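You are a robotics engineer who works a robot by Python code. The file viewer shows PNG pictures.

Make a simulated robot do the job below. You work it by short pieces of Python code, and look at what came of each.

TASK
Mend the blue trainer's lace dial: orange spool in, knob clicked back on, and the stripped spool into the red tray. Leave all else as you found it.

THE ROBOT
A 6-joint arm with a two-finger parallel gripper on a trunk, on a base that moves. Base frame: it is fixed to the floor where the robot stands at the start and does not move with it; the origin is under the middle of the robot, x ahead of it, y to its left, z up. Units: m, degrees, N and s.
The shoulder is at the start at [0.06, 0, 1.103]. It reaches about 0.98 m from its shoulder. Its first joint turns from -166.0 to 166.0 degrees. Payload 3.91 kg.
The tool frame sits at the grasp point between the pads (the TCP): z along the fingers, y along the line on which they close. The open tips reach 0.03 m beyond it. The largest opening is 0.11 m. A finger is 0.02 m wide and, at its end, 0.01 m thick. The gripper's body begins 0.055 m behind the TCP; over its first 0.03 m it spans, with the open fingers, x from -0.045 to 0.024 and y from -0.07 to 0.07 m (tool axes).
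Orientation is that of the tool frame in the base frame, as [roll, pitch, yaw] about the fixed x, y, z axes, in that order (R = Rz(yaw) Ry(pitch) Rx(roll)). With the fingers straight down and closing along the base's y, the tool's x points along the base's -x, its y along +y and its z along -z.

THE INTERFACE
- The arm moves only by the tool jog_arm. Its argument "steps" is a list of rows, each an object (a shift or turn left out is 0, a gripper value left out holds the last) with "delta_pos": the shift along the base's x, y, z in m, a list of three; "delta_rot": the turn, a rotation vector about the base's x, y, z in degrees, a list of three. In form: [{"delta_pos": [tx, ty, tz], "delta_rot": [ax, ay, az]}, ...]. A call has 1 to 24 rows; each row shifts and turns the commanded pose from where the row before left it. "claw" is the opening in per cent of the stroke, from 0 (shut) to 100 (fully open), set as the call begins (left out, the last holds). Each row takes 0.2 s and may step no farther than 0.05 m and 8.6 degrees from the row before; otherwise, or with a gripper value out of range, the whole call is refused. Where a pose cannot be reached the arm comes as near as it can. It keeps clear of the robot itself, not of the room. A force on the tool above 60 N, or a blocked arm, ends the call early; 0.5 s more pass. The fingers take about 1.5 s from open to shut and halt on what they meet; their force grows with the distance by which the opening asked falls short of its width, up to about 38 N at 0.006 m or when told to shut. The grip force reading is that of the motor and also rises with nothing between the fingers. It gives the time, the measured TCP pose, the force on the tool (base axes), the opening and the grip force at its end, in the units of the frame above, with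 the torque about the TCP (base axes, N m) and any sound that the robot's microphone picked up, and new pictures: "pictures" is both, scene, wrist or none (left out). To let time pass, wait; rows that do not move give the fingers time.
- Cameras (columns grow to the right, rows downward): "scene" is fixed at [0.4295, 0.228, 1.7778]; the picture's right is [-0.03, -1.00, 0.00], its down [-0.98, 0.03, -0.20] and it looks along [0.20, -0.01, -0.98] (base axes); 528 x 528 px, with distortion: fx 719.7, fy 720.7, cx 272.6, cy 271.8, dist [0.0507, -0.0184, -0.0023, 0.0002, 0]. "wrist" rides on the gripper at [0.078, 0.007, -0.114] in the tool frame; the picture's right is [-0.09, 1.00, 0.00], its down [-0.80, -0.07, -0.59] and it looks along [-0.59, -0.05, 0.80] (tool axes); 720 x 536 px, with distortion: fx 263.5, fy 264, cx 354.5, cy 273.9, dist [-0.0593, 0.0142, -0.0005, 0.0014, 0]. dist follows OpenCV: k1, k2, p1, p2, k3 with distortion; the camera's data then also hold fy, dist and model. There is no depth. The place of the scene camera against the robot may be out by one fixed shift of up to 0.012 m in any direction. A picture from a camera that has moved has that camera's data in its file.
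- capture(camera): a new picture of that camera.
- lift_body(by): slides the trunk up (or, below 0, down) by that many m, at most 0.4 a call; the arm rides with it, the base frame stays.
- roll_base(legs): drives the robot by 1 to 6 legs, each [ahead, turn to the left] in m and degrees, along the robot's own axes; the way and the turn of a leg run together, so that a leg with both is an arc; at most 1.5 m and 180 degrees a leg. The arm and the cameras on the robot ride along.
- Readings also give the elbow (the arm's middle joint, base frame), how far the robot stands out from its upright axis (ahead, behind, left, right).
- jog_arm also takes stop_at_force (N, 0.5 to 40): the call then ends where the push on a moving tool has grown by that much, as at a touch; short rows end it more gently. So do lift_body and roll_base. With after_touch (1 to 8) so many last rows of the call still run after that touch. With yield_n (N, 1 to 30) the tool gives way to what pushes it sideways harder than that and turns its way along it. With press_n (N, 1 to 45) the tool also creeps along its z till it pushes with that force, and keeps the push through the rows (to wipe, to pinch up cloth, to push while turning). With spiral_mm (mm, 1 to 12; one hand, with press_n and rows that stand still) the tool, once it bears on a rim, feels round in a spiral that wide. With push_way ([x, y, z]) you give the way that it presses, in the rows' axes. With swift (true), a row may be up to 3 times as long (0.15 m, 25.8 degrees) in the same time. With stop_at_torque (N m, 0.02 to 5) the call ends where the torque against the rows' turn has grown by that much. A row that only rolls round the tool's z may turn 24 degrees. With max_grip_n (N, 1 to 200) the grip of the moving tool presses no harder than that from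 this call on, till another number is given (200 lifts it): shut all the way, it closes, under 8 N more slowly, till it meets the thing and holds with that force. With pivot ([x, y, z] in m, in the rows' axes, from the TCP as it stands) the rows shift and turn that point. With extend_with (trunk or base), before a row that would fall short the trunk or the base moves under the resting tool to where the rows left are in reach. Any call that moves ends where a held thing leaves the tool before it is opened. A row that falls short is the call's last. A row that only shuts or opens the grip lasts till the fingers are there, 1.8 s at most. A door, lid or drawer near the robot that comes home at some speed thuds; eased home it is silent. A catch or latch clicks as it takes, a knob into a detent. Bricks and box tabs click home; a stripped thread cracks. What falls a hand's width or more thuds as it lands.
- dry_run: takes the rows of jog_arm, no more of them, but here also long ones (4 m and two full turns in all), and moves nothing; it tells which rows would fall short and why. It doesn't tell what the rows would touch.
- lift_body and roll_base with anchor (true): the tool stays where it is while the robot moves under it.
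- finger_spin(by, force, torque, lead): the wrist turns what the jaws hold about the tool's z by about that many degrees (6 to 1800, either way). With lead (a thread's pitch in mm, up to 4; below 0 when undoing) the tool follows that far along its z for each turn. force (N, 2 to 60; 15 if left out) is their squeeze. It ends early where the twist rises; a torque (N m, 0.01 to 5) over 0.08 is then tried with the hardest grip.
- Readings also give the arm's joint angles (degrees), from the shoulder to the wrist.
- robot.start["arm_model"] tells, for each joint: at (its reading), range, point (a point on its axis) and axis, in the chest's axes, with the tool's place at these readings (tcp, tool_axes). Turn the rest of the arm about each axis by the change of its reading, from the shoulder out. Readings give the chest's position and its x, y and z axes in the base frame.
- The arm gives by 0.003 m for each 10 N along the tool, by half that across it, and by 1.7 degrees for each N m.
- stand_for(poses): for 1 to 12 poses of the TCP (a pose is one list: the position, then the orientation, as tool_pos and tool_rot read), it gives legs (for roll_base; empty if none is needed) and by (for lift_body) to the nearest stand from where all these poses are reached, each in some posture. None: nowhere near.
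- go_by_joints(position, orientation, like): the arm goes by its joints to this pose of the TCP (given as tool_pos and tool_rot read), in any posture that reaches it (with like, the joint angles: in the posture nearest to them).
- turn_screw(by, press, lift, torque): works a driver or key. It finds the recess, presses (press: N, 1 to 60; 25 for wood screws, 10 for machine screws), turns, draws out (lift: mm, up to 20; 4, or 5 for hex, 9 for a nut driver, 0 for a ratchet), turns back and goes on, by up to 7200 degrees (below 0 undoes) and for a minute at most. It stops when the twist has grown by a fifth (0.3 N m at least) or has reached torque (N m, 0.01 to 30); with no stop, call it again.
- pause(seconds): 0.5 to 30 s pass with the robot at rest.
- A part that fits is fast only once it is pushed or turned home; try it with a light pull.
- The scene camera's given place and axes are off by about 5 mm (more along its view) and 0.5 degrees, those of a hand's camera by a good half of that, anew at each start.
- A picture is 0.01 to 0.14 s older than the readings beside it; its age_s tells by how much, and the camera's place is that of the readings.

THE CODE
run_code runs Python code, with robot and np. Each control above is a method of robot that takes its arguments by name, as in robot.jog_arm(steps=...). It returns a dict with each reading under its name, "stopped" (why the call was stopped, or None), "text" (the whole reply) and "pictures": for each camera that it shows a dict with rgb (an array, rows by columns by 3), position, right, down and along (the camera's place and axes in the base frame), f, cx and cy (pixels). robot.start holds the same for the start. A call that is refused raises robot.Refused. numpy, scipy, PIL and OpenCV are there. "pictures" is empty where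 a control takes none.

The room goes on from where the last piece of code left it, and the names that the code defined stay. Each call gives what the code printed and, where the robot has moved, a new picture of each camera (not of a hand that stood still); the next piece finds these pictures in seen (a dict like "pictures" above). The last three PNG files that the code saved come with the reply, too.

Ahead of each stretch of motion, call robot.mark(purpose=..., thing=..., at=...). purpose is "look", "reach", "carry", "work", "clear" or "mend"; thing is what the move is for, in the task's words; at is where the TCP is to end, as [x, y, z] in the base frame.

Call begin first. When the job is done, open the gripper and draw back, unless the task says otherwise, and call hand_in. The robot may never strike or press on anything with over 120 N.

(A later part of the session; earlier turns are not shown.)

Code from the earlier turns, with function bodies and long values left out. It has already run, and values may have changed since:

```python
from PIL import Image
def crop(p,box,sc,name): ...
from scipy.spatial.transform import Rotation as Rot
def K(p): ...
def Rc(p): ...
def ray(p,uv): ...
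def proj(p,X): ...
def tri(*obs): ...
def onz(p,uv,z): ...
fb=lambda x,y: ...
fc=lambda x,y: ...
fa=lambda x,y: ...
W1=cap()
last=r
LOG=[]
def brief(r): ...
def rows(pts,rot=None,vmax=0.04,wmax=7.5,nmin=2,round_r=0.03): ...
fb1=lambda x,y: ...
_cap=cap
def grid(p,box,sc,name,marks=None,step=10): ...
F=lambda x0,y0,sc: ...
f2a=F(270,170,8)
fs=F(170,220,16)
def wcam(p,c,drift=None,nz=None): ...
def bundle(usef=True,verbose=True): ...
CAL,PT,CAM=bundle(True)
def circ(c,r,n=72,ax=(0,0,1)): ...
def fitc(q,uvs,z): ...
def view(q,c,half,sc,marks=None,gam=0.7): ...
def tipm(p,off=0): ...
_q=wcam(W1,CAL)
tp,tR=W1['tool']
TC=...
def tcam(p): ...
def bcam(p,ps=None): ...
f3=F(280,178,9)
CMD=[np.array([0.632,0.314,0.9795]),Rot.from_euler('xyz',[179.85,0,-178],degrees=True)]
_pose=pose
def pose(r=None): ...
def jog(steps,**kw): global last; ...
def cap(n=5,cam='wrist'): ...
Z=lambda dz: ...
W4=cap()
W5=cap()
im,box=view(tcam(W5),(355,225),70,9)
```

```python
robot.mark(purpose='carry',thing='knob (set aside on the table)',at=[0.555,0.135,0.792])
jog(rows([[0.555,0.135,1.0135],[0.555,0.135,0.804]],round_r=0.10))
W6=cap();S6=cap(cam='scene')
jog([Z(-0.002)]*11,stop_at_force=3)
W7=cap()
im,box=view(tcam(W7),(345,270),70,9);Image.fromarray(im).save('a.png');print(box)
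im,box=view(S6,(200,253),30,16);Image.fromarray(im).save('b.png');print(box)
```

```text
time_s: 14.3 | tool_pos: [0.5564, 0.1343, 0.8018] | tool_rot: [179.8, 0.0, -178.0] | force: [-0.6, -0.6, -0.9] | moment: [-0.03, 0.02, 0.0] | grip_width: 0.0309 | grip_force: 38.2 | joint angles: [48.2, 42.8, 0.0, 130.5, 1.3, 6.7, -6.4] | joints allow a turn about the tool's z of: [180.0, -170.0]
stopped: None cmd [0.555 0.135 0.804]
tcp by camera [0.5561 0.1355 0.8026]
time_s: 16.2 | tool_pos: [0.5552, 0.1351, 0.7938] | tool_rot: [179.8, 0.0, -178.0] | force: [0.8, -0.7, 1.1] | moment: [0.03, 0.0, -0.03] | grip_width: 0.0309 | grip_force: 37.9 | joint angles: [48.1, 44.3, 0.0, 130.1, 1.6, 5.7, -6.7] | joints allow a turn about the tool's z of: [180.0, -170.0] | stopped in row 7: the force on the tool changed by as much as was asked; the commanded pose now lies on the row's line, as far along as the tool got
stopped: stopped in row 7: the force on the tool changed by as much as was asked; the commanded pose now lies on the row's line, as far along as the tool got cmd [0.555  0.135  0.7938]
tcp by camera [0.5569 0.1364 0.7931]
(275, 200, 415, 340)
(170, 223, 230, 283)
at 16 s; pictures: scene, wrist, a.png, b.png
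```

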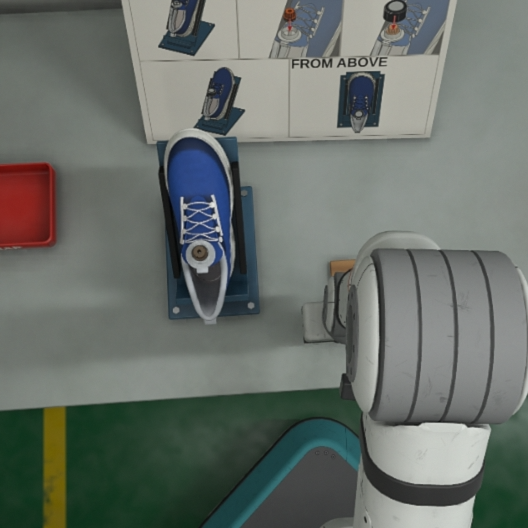

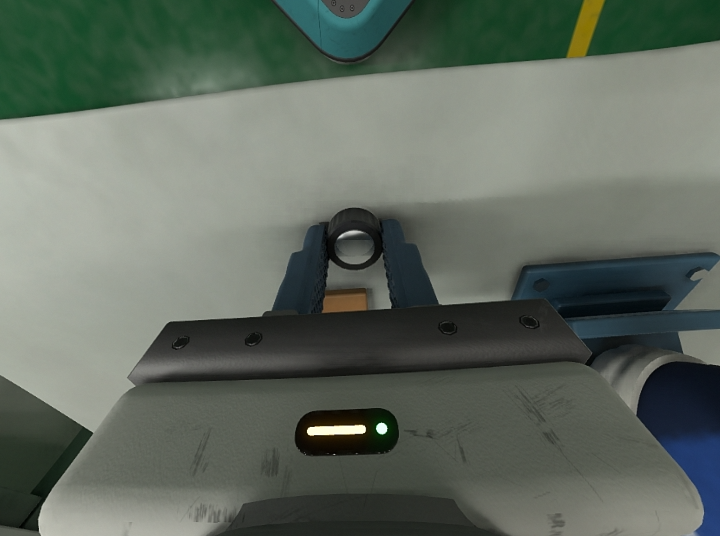

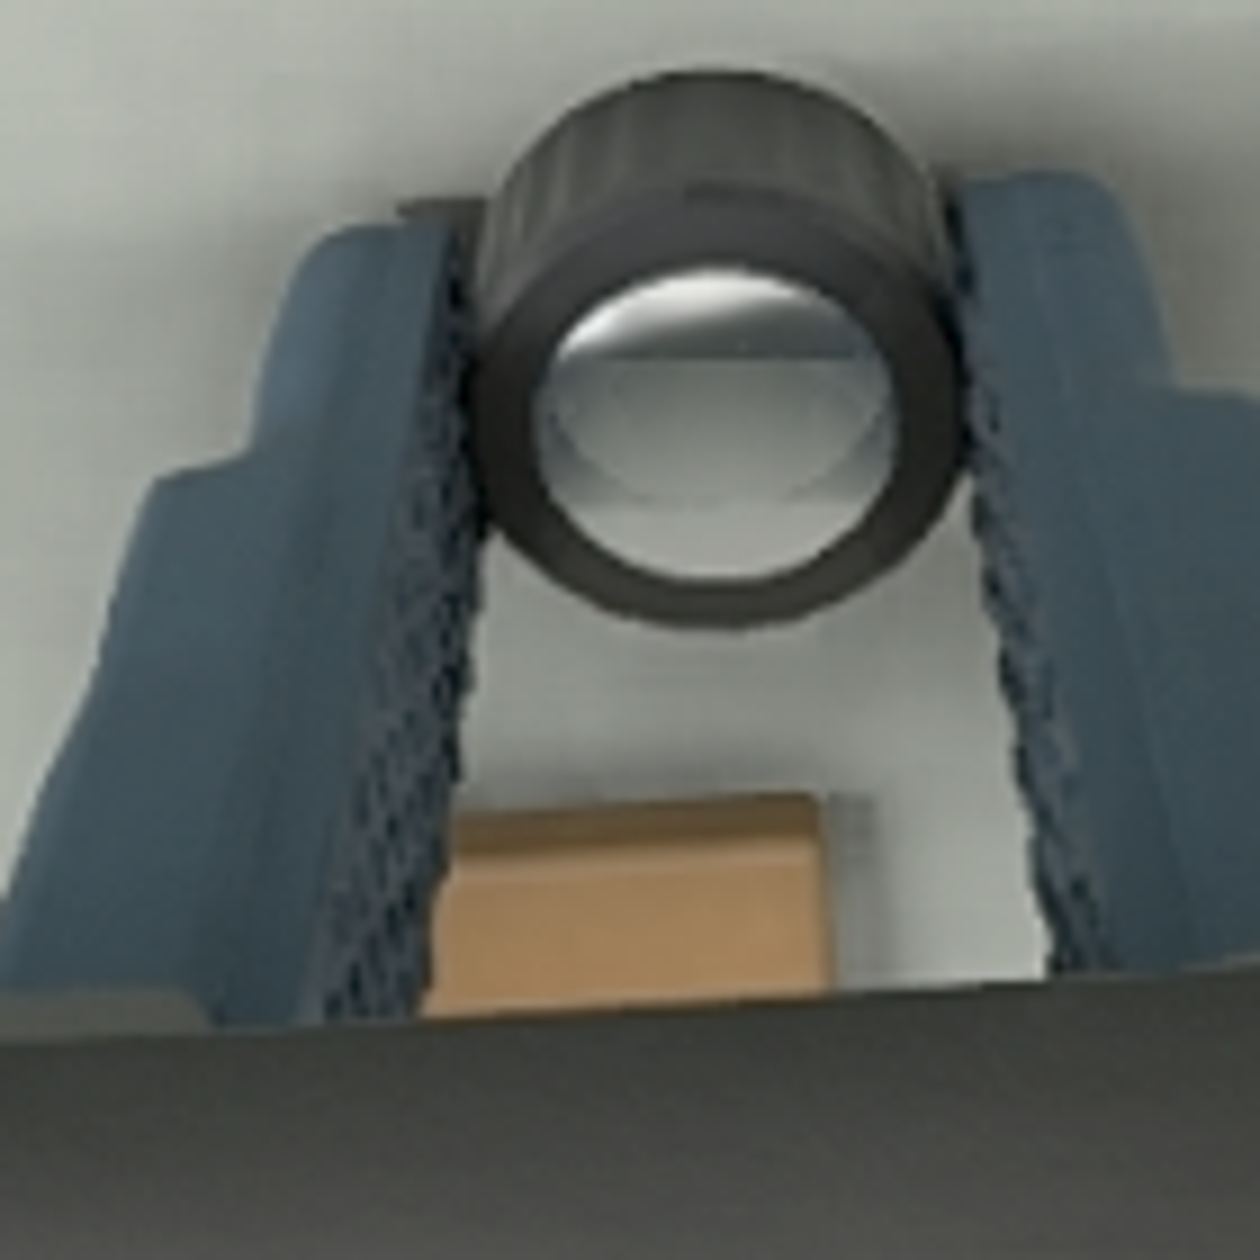

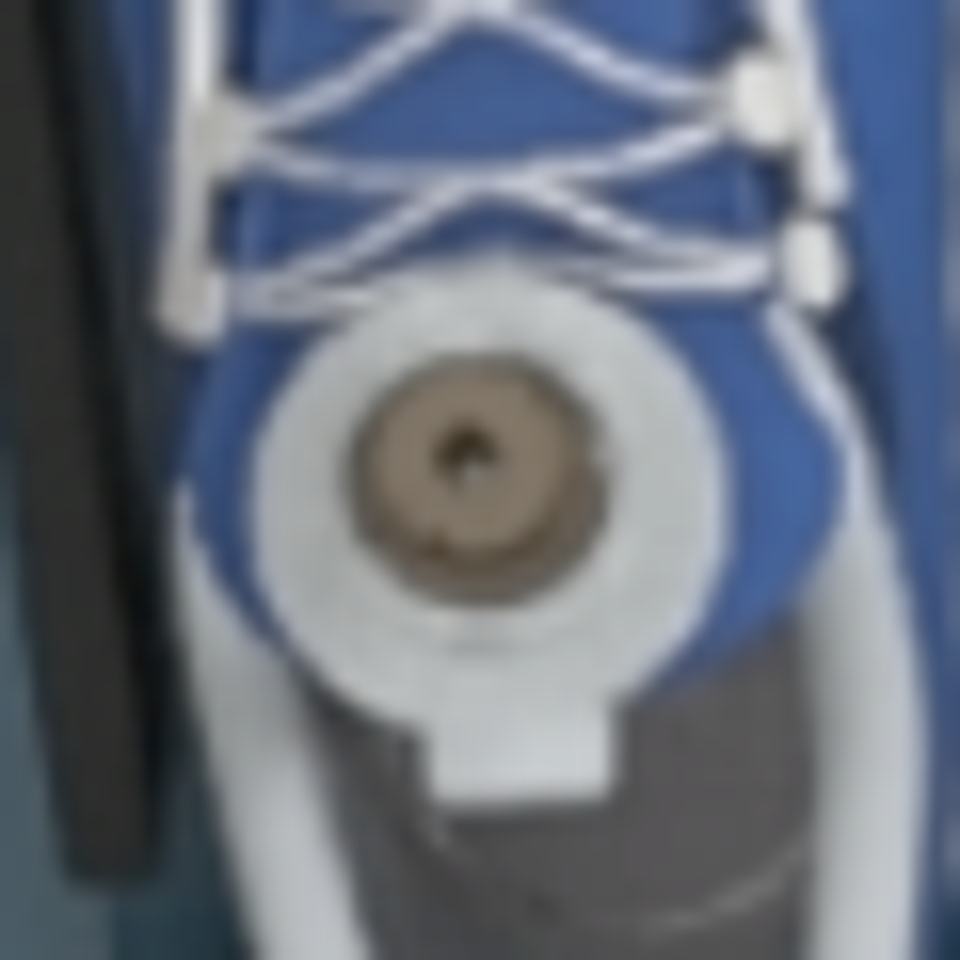

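```python
PARK=np.array([0.555,0.135,0.7935])
robot.mark(purpose='clear',thing='knob',at=[0.555,0.135,0.7935])
jog([Z(0)],claw=38)
robot.mark(purpose='reach',thing='stripped spool',at=[0.6317,0.3125,0.998])
jog(rows([[0.555,0.135,1.025],[0.6317,0.3125,1.025],[0.6317,0.3125,0.998]],round_r=0.10))
W8=cap()
im,box=view(tcam(W8),(352,225),45,14);Image.fromarray(im).save('a.png');print(box)
```

```text
time_s: 16.9 | tool_pos: [0.5553, 0.1351, 0.7936] | tool_rot: [179.8, 0.0, -178.0] | force: [-0.6, -0.2, 0.0] | mean force: [-0.23, -0.13, 0.41] | moment: [0.0, 0.01, 0.02] | grip_width: 0.0418 | grip_force: 0.1 | joint angles: [48.1, 44.3, 0.0, 130.1, 1.6, 5.7, -6.7] | joints allow a turn about the tool's z of: [180.0, -170.0]
stopped: None cmd [0.555  0.135  0.7938]
time_s: 19.9 | tool_pos: [0.6313, 0.3125, 0.9982] | tool_rot: [179.9, -0.1, -178.0] | force: [0.4, -0.1, -0.5] | moment: [0.0, -0.01, -0.01] | grip_width: 0.0418 | grip_force: 0.0 | joint angles: [26.0, 24.9, 0.0, 112.5, 0.2, 42.7, 16.9] | joints allow a turn about the tool's z of: [150.0, -190.0]
stopped: None cmd [0.6317 0.3125 0.998 ]
tcp by camera [0.6305 0.3132 0.9979]
(307, 180, 397, 270)
at 20 s; pictures: scene, wrist, a.png
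```

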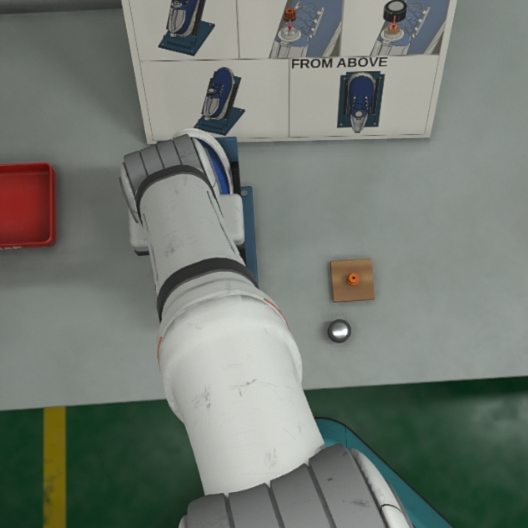

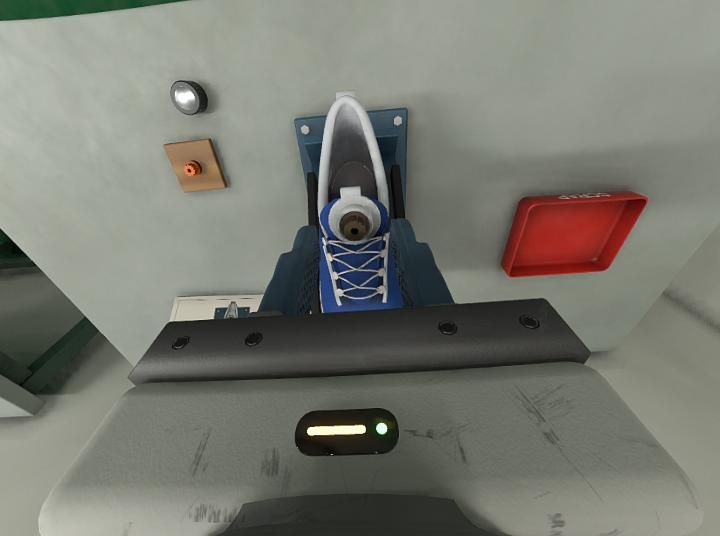

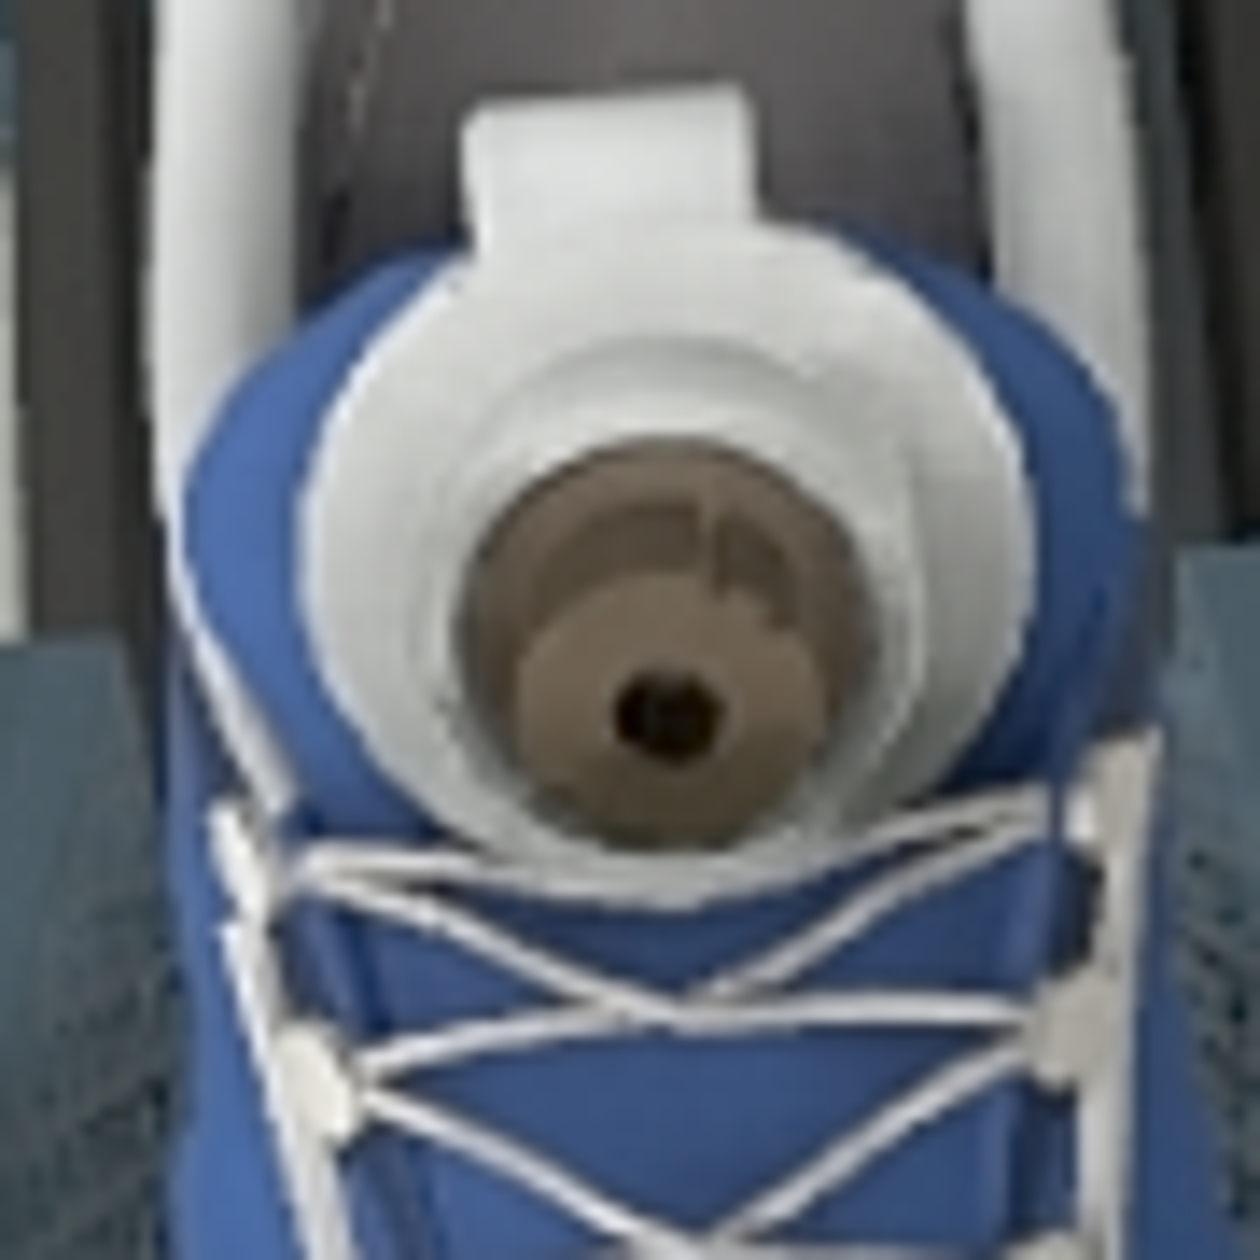

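```python
q=bcam(W8);f8=F(307,180,14)
q4=bcam(W4);print('knob cap',fitc(q4,[f3(*x) for x in [(489,622),(855,618),(671,463),(673,779)]],0.962))
def zfor(q,uvs,x0):
    zs=np.linspace(0.93,0.97,9);xs=[fitc(q,uvs,z)[0][0] for z in zs];z=np.interp(x0,xs[::-1],zs[::-1]);return fitc(q,uvs,z)
for n,uv in [('hole',[(613,717),(724,717),(668,672),(668,764)]),('hubtop',[(513,716),(826,712),(665,572),(670,853)]),('spoolflange',[(665,436),(560,465),(480,560),(770,465),(850,555),(865,620),(468,625)]),('ringtop',[(665,398),(530,440),(430,620),(908,600),(800,437),(870,790),(670,880)]),('ringbase',[(660,337),(540,372),(780,365),(455,470),(880,470)]),('flange',[(300,560),(1036,550),(400,330),(900,285),(665,905),(390,800)])]:
    print(n,zfor(q,[f8(*x) for x in uv],0.6312))
fs6=F(170,223,16);sc=dict(CAM['S0'],rgb=S6['rgb'])
print(onz(sc,fs(468,494),0.9622),onz(sc,fs6(467,456),0.958))
im,box=view(tcam(W8),(193,168),20,30);Image.fromarray(im).save('a.png');print(box)
```

```text
knob cap (array([0.6311, 0.3126, 0.962 ]), np.float64(0.0111), 2e-05)
hole (array([0.6312, 0.3127, 0.962 ]), np.float64(0.0023), 0.0001)
hubtop (array([0.6312, 0.3127, 0.9617]), np.float64(0.0068), 1e-05)
spoolflange (array([0.6312, 0.3126, 0.9527]), np.float64(0.0089), 5e-05)
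ringtop (array([0.6312, 0.3128, 0.9552]), np.float64(0.0114), 0.00041)
ringbase (array([0.6312, 0.3127, 0.9455]), np.float64(0.0107), 2e-05)
flange (array([0.6312, 0.3128, 0.9483]), np.float64(0.0172), 0.00021)
[0.6318 0.3128 0.9622] [0.6321 0.3132 0.958 ]
(173, 148, 213, 188)
at 20 s; pictures: a.png
```

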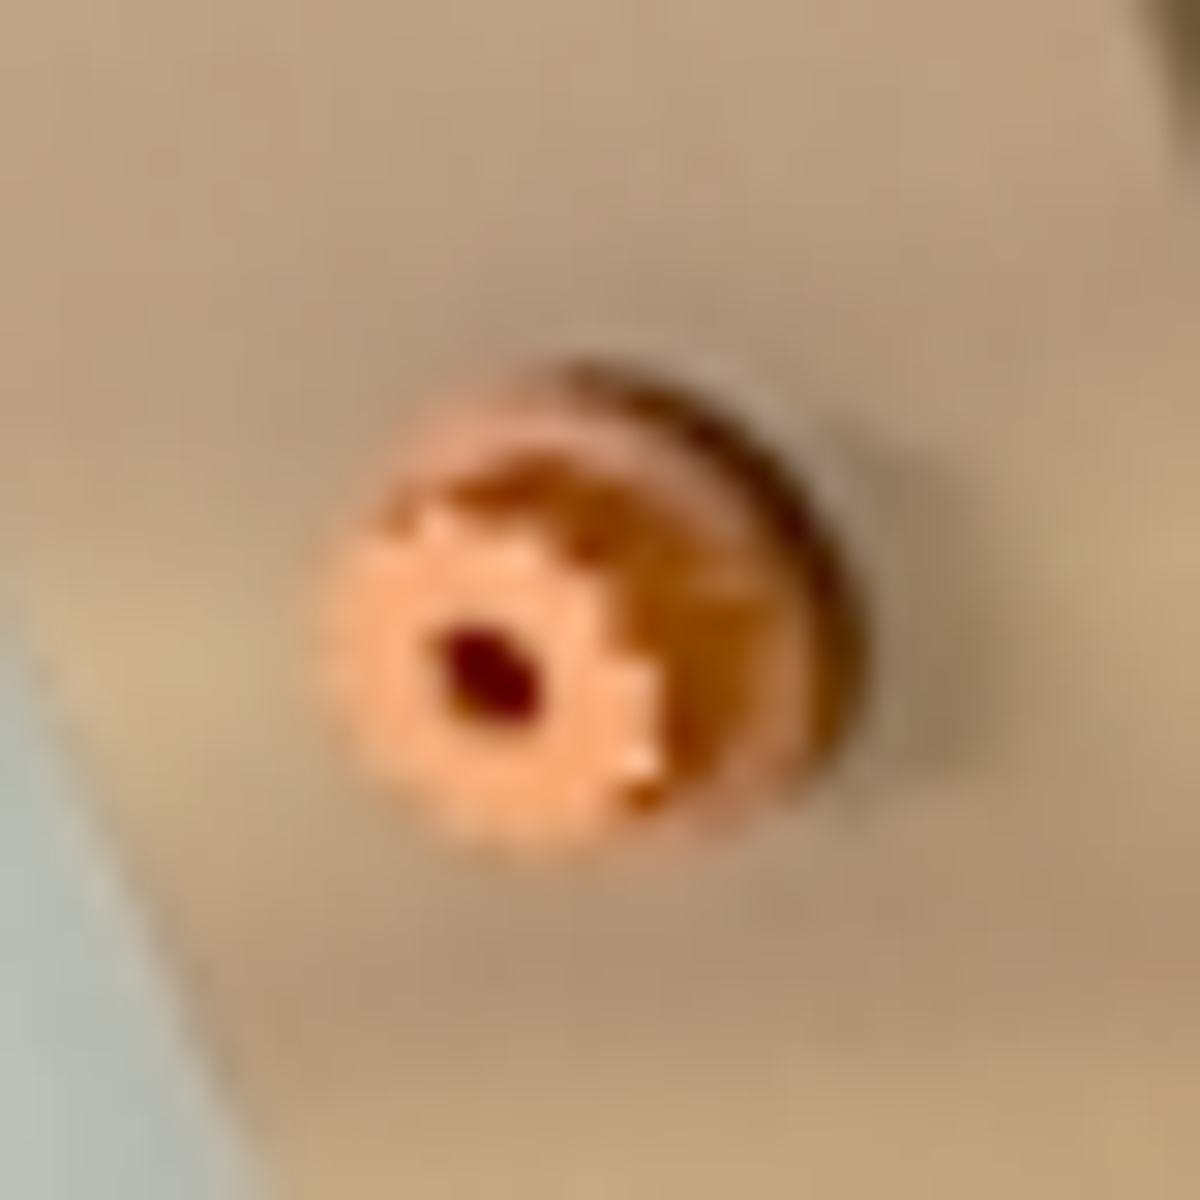

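```python
robot.mark(purpose='reach',thing='stripped spool',at=[0.6319,0.3125,0.9825])
jog(rows([[0.6319,0.3125,0.9825]],vmax=0.008),claw=27)
W9=cap()
q=bcam(W9);c0=np.array([0.6312,0.3127,0])
M=np.r_[circ(c0+[0,0,0.959],0.0069,24),circ(c0+[0,0,0.945],0.0174,36)]
im,box=view(q,(352,235),45,14,M);Image.fromarray(im).save('a.png');print(box)
```

```text
time_s: 20.7 | tool_pos: [0.6308, 0.3117, 0.9833] | tool_rot: [179.9, -0.1, -178.0] | force: [-0.4, -0.6, -0.2] | moment: [0.0, -0.01, -0.02] | grip_width: 0.0301 | grip_force: 0.0 | joint angles: [26.1, 26.5, 0.0, 112.9, 0.3, 40.7, 16.7] | joints allow a turn about the tool's z of: [150.0, -190.0]
stopped: None cmd [0.6319 0.3125 0.9825]
tcp by camera [0.6331 0.3112 0.9821]
(307, 190, 397, 280)
at 21 s; pictures: scene, wrist, a.png
```

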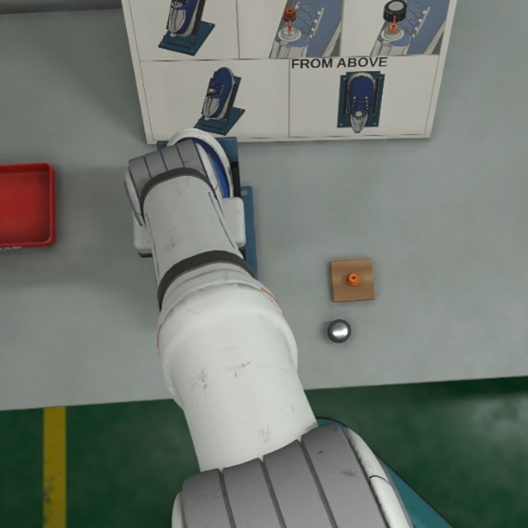

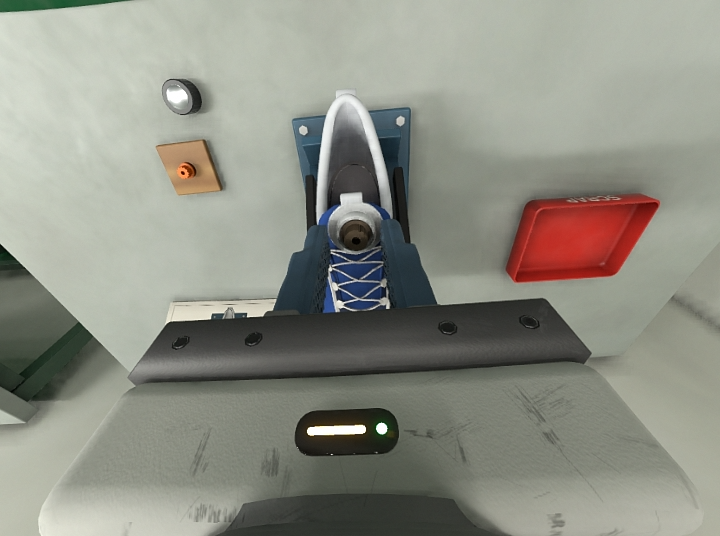

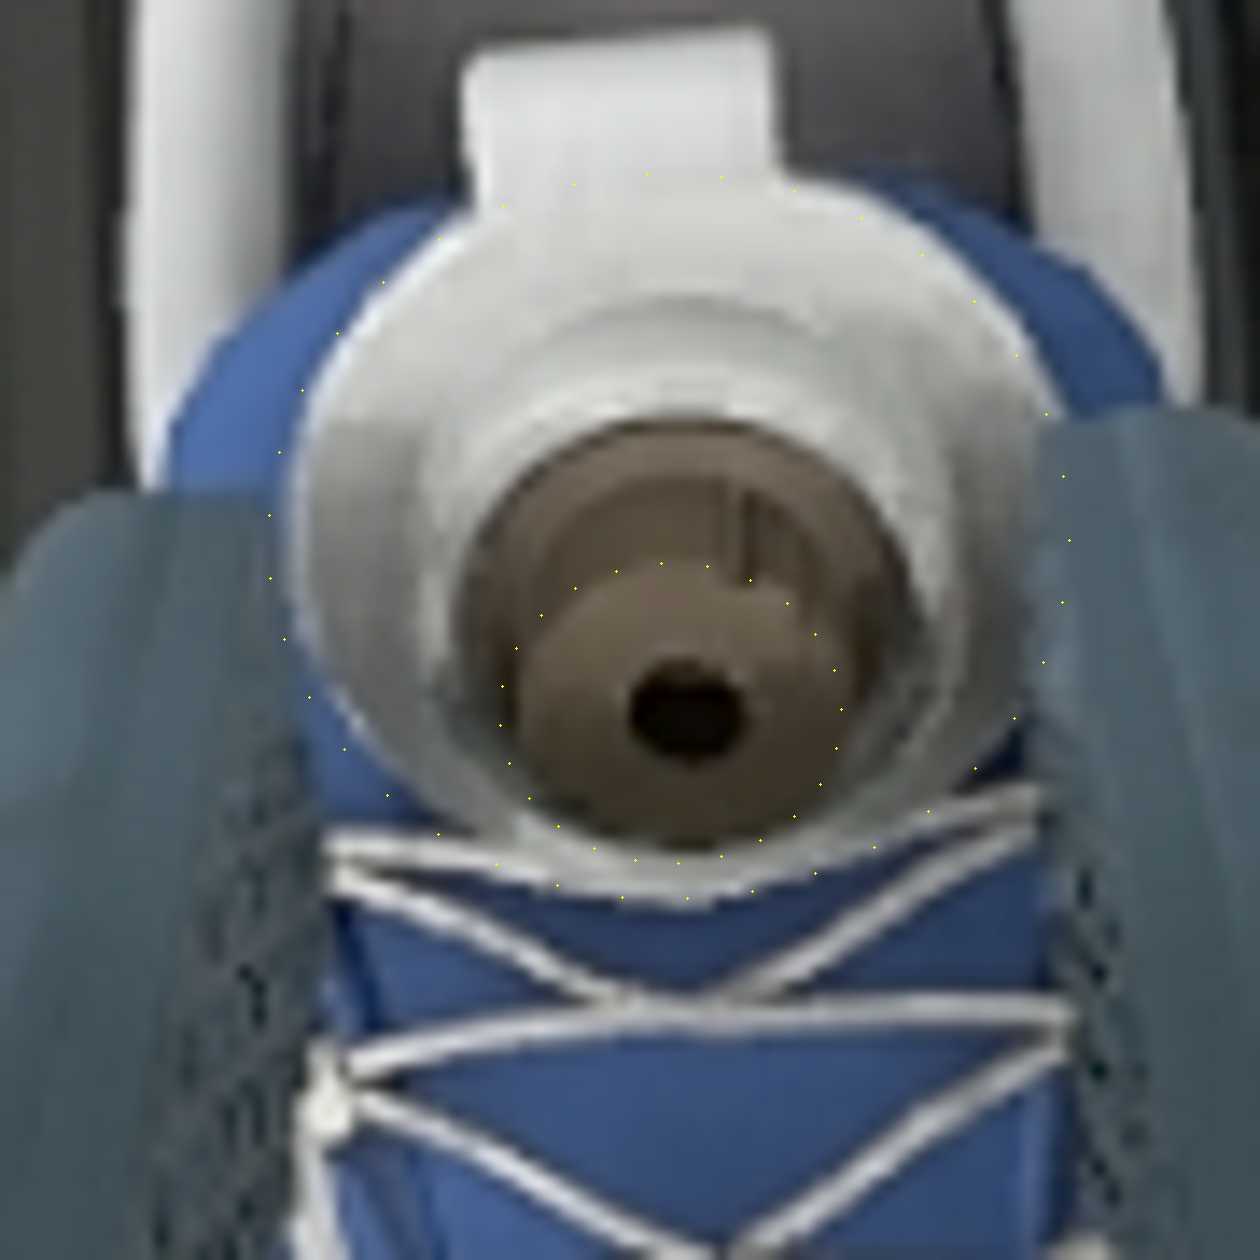

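```python
robot.mark(purpose='reach',thing='stripped spool',at=[0.6319,0.3130,0.9825])
jog([{'delta_pos':[0,0.0005,0]},Z(0),Z(0),Z(0),Z(0)],claw=0,max_grip_n=20)
W10=cap()
q=bcam(W10)
im,box=view(q,(352,235),45,14,M);Image.fromarray(im).save('a.png');print(box)
q9=bcam(W9)
print('tray rim',[onz(q9,uv,0.795) for uv in [(531,208),(660,200),(615,276),(509,282)]])
print(tri((CAM['S0'],(50,164)),(q9,(511,281))),tri((CAM['S0'],(51,242)),(q9,(535,209))))
```

```text
time_s: 22.9 | tool_pos: [0.6316, 0.3123, 0.9828] | tool_rot: [179.9, 0.1, -178.0] | force: [1.1, 0.7, 0.5] | mean force: [0.21, -0.17, -0.05] | moment: [0.04, 0.0, 0.01] | grip_width: 0.0128 | grip_force: 17.9 | joint angles: [26.0, 26.4, 0.0, 113.1, 0.0, 40.3, 17.0] | joints allow a turn about the tool's z of: [150.0, -190.0]
stopped: None cmd [0.6319 0.313  0.9825]
tcp by camera [0.631  0.3135 0.9825]
(307, 190, 397, 280)
tray rim [array([0.6885, 0.5236, 0.795 ]), array([0.6843, 0.6824, 0.795 ]), array([0.8001, 0.6893, 0.795 ]), array([0.8021, 0.5301, 0.795 ])]
(array([0.8063, 0.5383, 0.7875]), [0.0003, 0.0003]) (array([0.6921, 0.534 , 0.7886]), [0.0008, 0.0008])
at 23 s; pictures: scene, wrist, a.png
```

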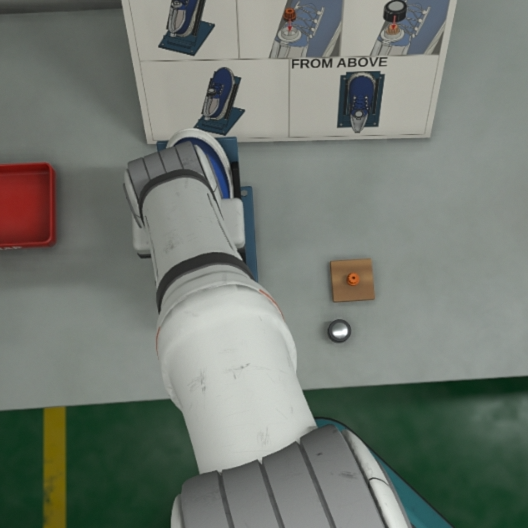

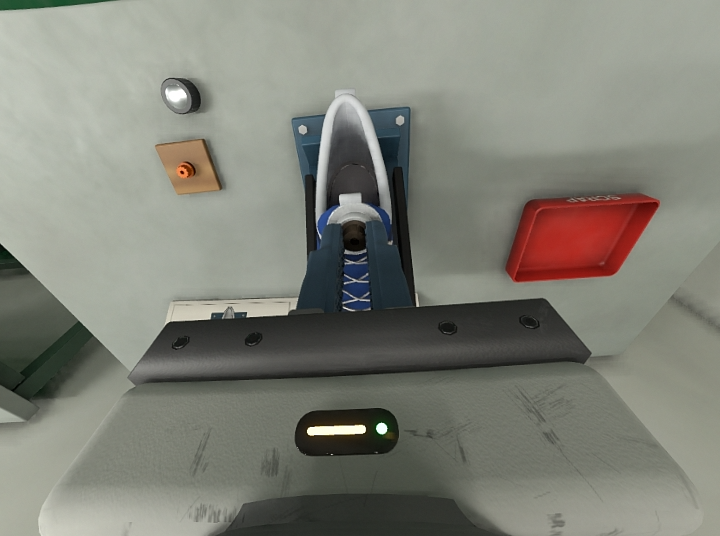

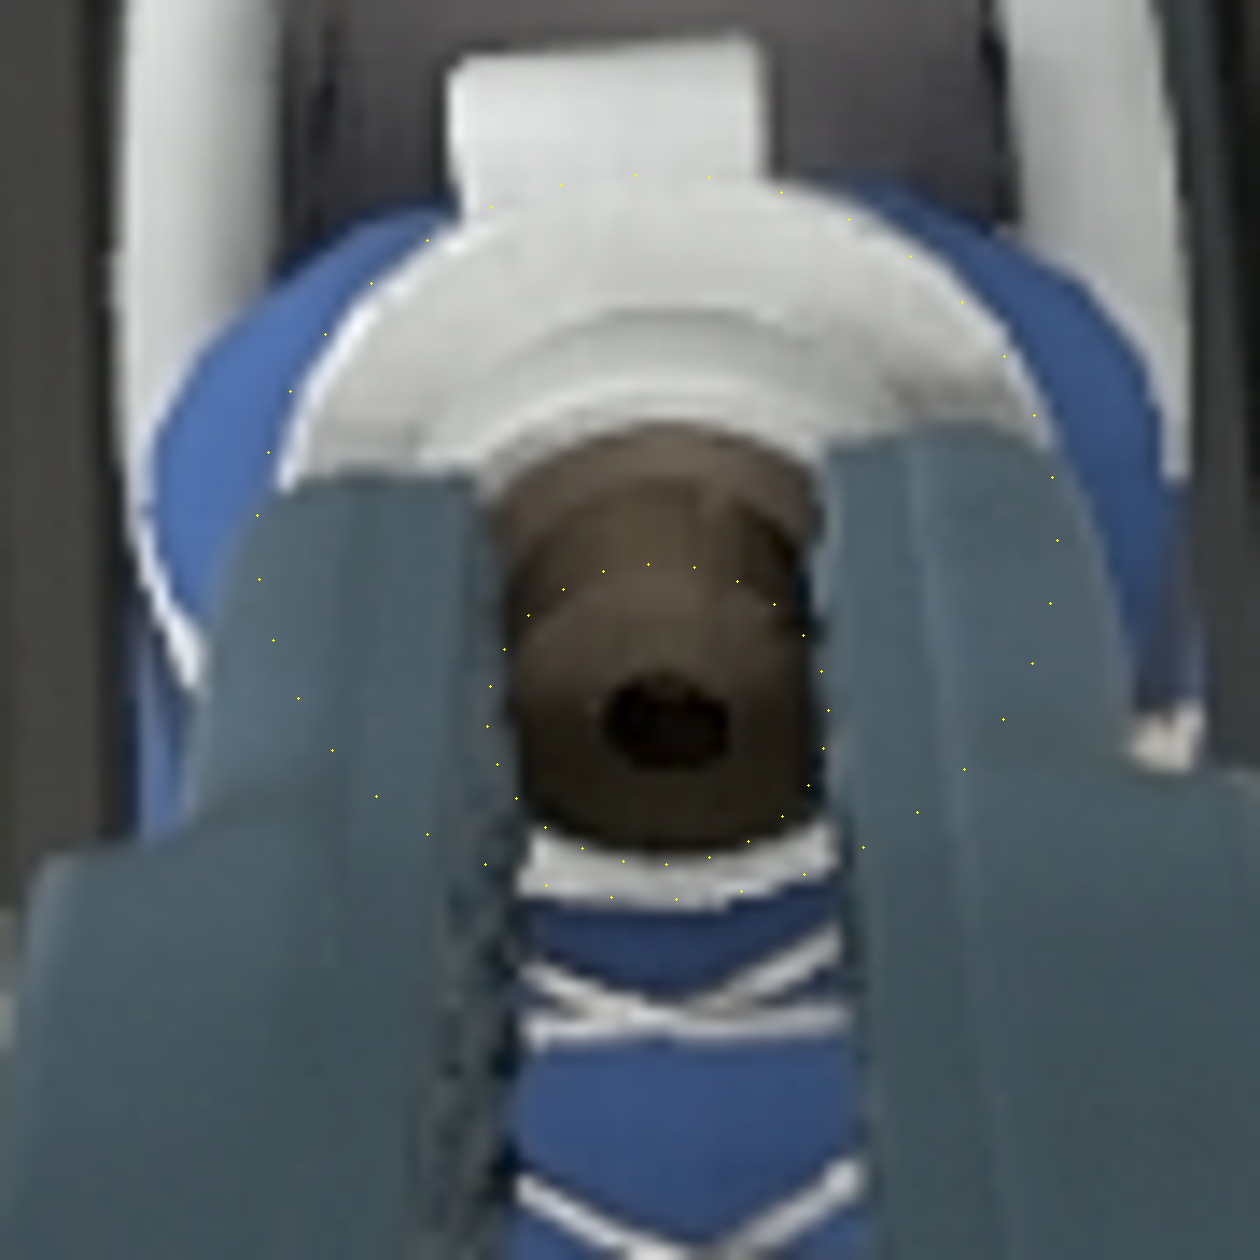

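```python
SPOOL_POSE=pose()
robot.mark(purpose='carry',thing='stripped spool (out of the dial)',at=[0.6319,0.313,1.0225])
jog([Z(0.002),Z(0.003)]+[Z(0.005)]*7,stop_at_force=12)
W11=cap()
q=bcam(W11)
im,box=view(q,(352,218),45,14,M);Image.fromarray(im).save('a.png');print(box)
st=rows([[0.732,0.585,1.0225],[0.732,0.585,0.812]],round_r=0.12)
print(robot.dry_run(steps=st)['text'])
```

```text
time_s: 25.1 | tool_pos: [0.6318, 0.3118, 1.0229] | tool_rot: [179.9, 0.1, -178.0] | force: [-0.3, -1.1, -0.5] | moment: [0.0, 0.02, -0.01] | grip_width: 0.0128 | grip_force: 18.2 | joint angles: [26.0, 22.6, 0.0, 111.4, 0.0, 45.8, 17.0] | joints allow a turn about the tool's z of: [150.0, -190.0]
stopped: None cmd [0.6319 0.313  1.0225]
tcp by camera [0.6314 0.3125 1.0229]
(307, 173, 397, 263)
every row is in reach
at 25 s; pictures: scene, wrist, a.png
```

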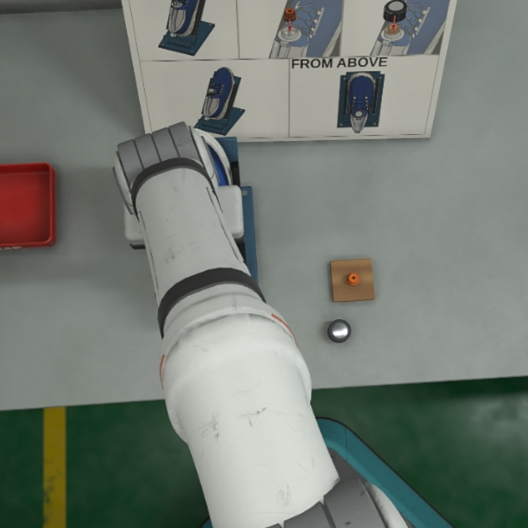

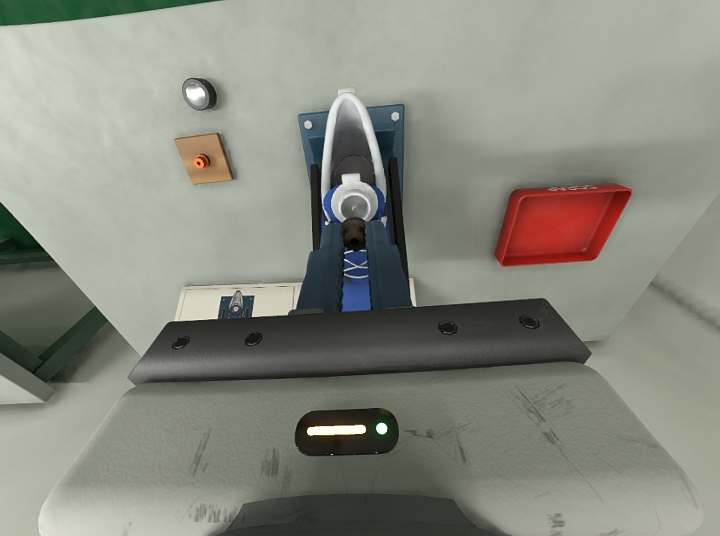

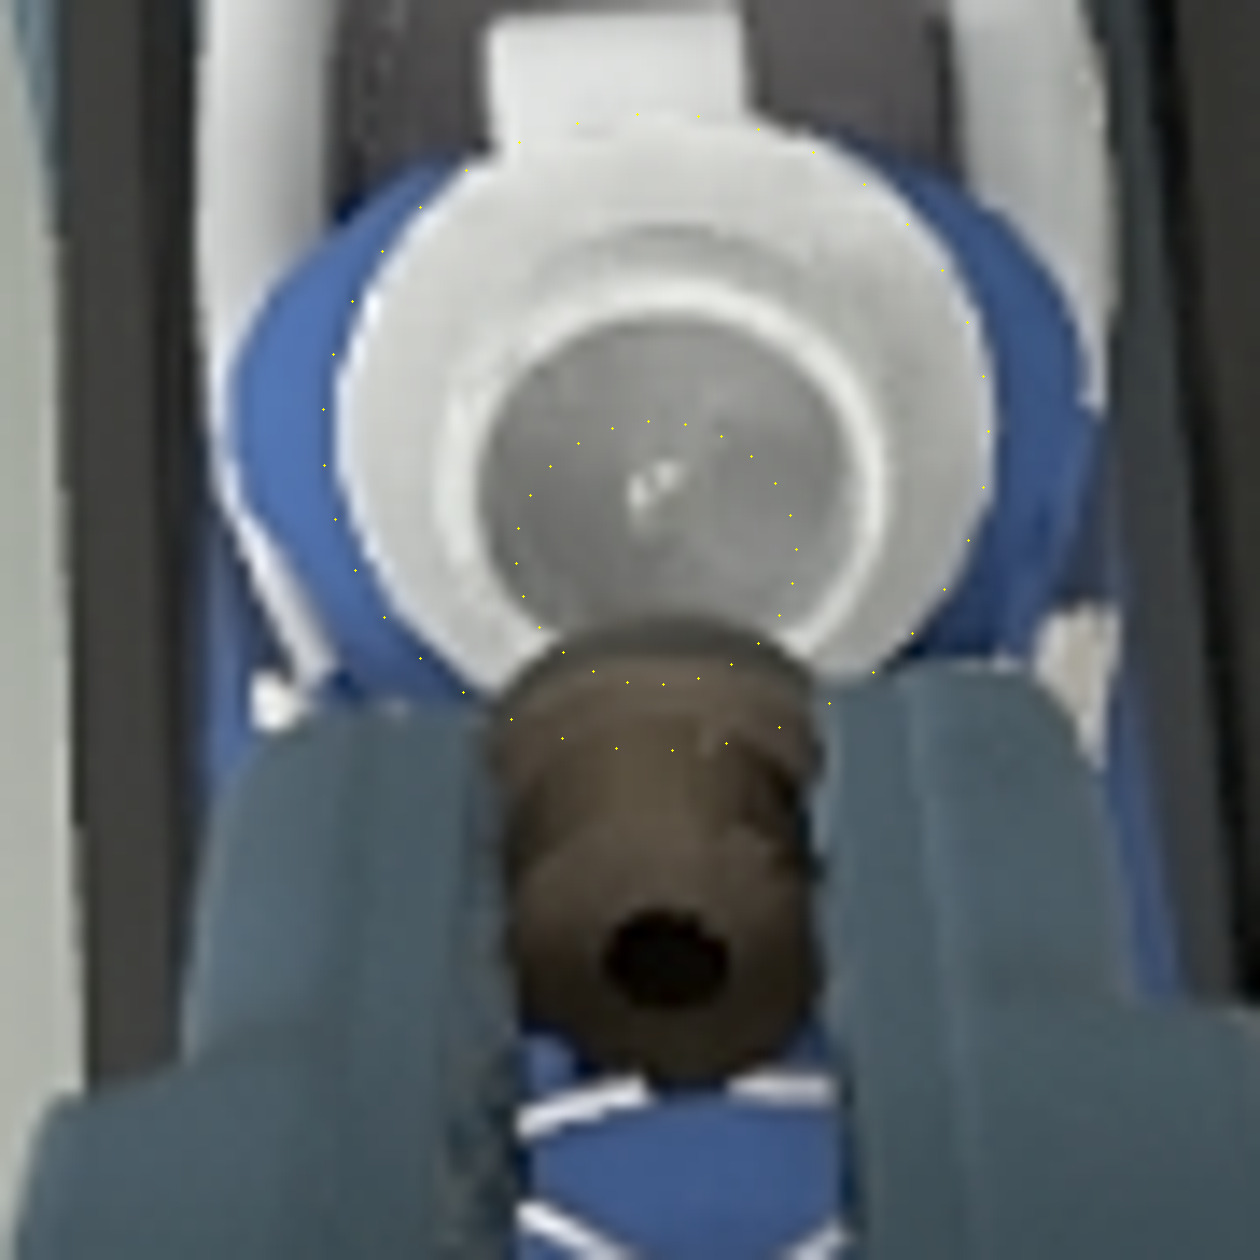

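```python
robot.mark(purpose='carry',thing='stripped spool (into the red tray)',at=[0.732,0.585,0.801])
jog(st)
jog([Z(-0.002)]*9,stop_at_force=2.5)
W12=cap()
im,box=view(tcam(W12),(352,235),70,9);Image.fromarray(im).save('a.png');print(box)
```

```text
time_s: 28.4 | tool_pos: [0.7321, 0.5863, 0.8119] | tool_rot: [179.9, 0.2, -178.0] | force: [0.3, 0.0, -0.1] | moment: [-0.01, -0.01, -0.04] | grip_width: 0.0128 | grip_force: 17.7 | joint angles: [7.2, 68.7, 0.0, 59.0, 0.0, 52.1, 35.8] | joints allow a turn about the tool's z of: [130.0, -200.0]
stopped: None cmd [0.732 0.585 0.812]
time_s: 30.4 | tool_pos: [0.7319, 0.5858, 0.802] | tool_rot: [179.9, 0.2, -178.0] | force: [-0.3, -0.7, 1.7] | moment: [-0.04, -0.02, 0.0] | grip_width: 0.0128 | grip_force: 17.8 | joint angles: [7.2, 69.8, 0.0, 58.4, 0.0, 51.6, 35.8] | joints allow a turn about the tool's z of: [130.0, -200.0] | stopped in row 7: the force on the tool changed by as much as was asked; the commanded pose now lies on the row's line, as far along as the tool got
stopped: stopped in row 7: the force on the tool changed by as much as was asked; the commanded pose now lies on the row's line, as far along as the tool got cmd [0.732 0.585 0.802]
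tcp by camera [0.7325 0.5862 0.8008]
(282, 165, 422, 305)
at 30 s; pictures: scene, wrist, a.png
```

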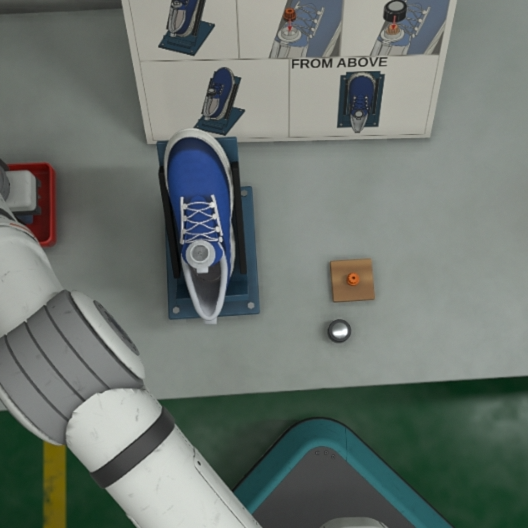

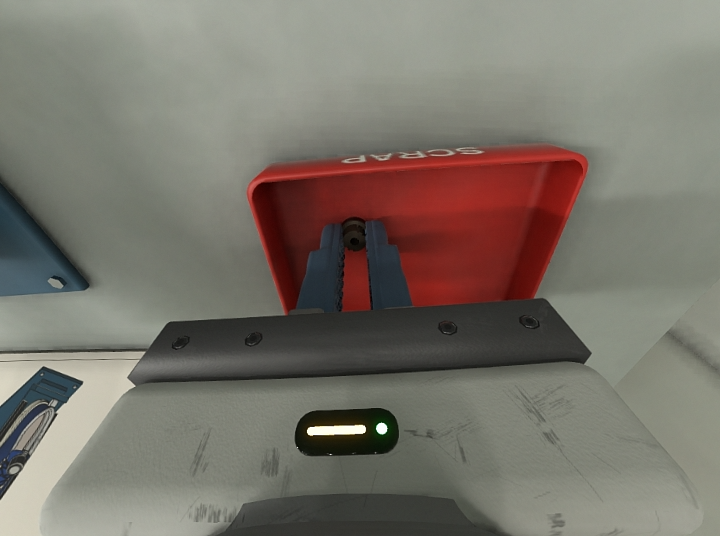

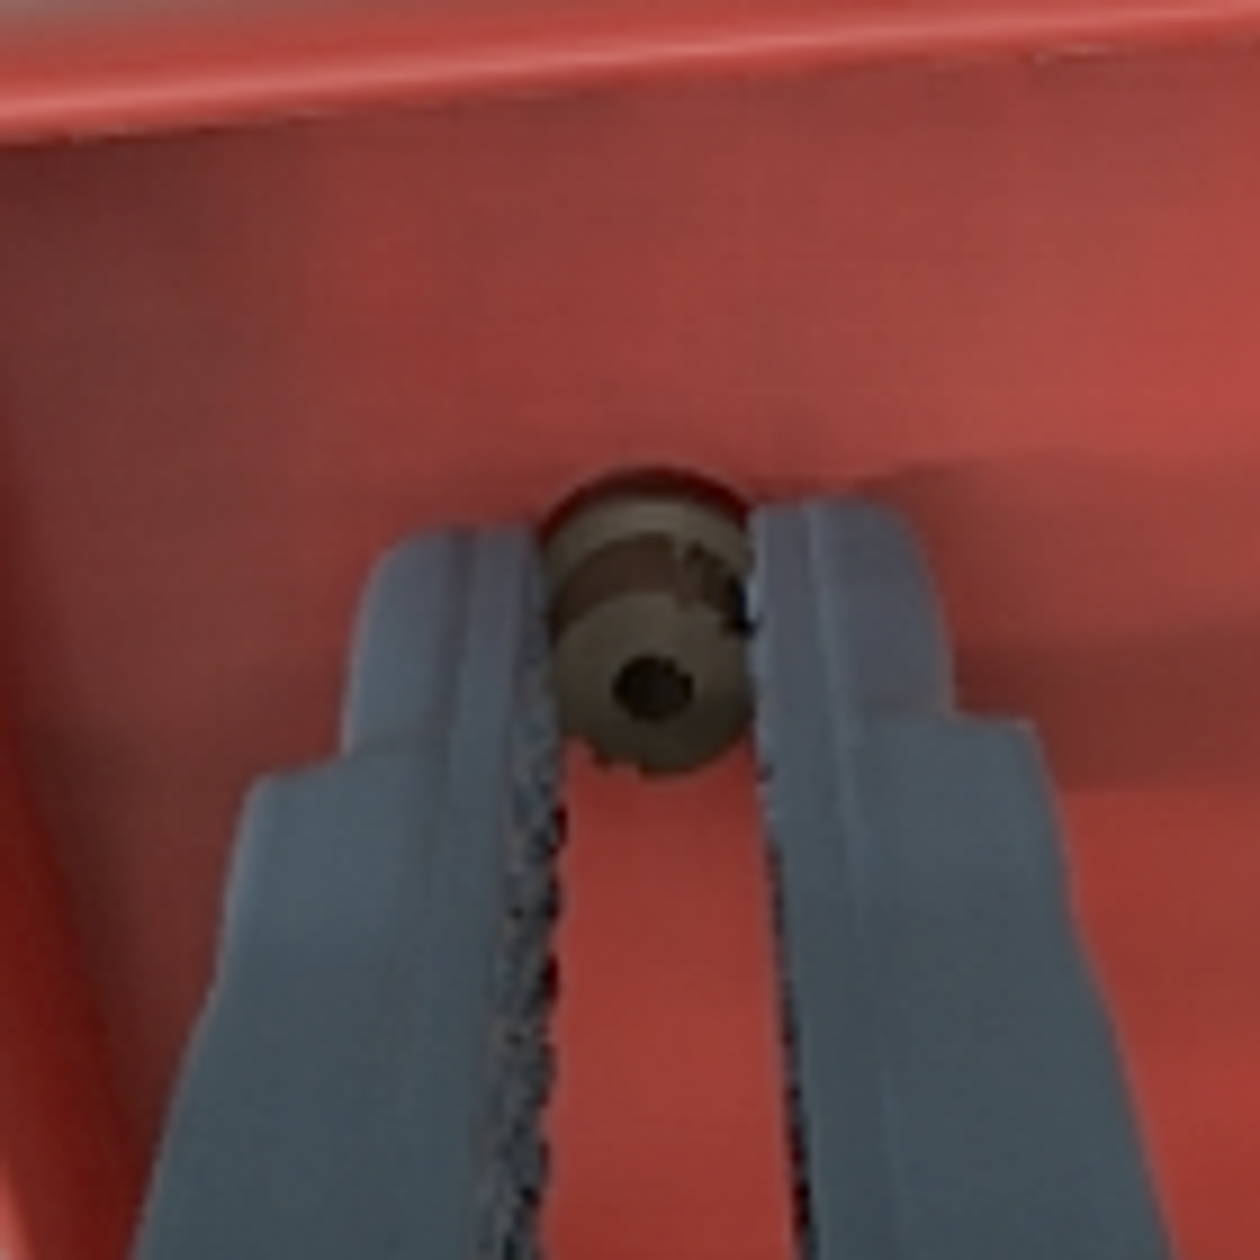

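```python
robot.mark(purpose='clear',thing='stripped spool',at=[0.732,0.585,0.802])
jog([Z(0)],claw=28)
robot.mark(purpose='reach',thing='orange spool',at=[0.629,0.1134,0.825])
st=rows([[0.72,0.575,1.045],[0.629,0.1134,1.045],[0.629,0.1134,0.825]],round_r=0.12,vmax=0.045)
print(len(st),robot.dry_run(steps=st)['text'])
jog(st)
W13=cap()
q=bcam(W13)
im,box=view(q,(352,225),45,14,circ(PT['spool'],0.007,24));Image.fromarray(im).save('a.png');print(box)
```

```text
time_s: 31.6 | tool_pos: [0.732, 0.586, 0.8015] | tool_rot: [179.9, 0.1, -178.0] | force: [-0.8, 0.2, 0.0] | mean force: [0.07, 0.03, 0.42] | moment: [0.0, -0.05, 0.04] | grip_width: 0.0308 | grip_force: 0.0 | joint angles: [7.2, 69.9, 0.0, 58.3, 0.0, 51.6, 35.8] | joints allow a turn about the tool's z of: [130.0, -200.0]
stopped: None cmd [0.732 0.585 0.802]
21 every row is in reach
time_s: 36.2 | tool_pos: [0.6287, 0.1144, 0.8261] | tool_rot: [179.9, 0.1, -178.0] | force: [0.1, 0.2, 0.5] | moment: [-0.02, 0.03, -0.01] | grip_width: 0.0308 | grip_force: 0.0 | joint angles: [50.3, 43.1, 0.0, 118.4, 0.3, 18.4, -7.5] | joints allow a turn about the tool's z of: [180.0, -160.0]
stopped: None cmd [0.629  0.1134 0.825 ]
tcp by camera [0.629  0.115  0.8256]
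(307, 180, 397, 270)
at 36 s; pictures: scene, wrist, a.png
```

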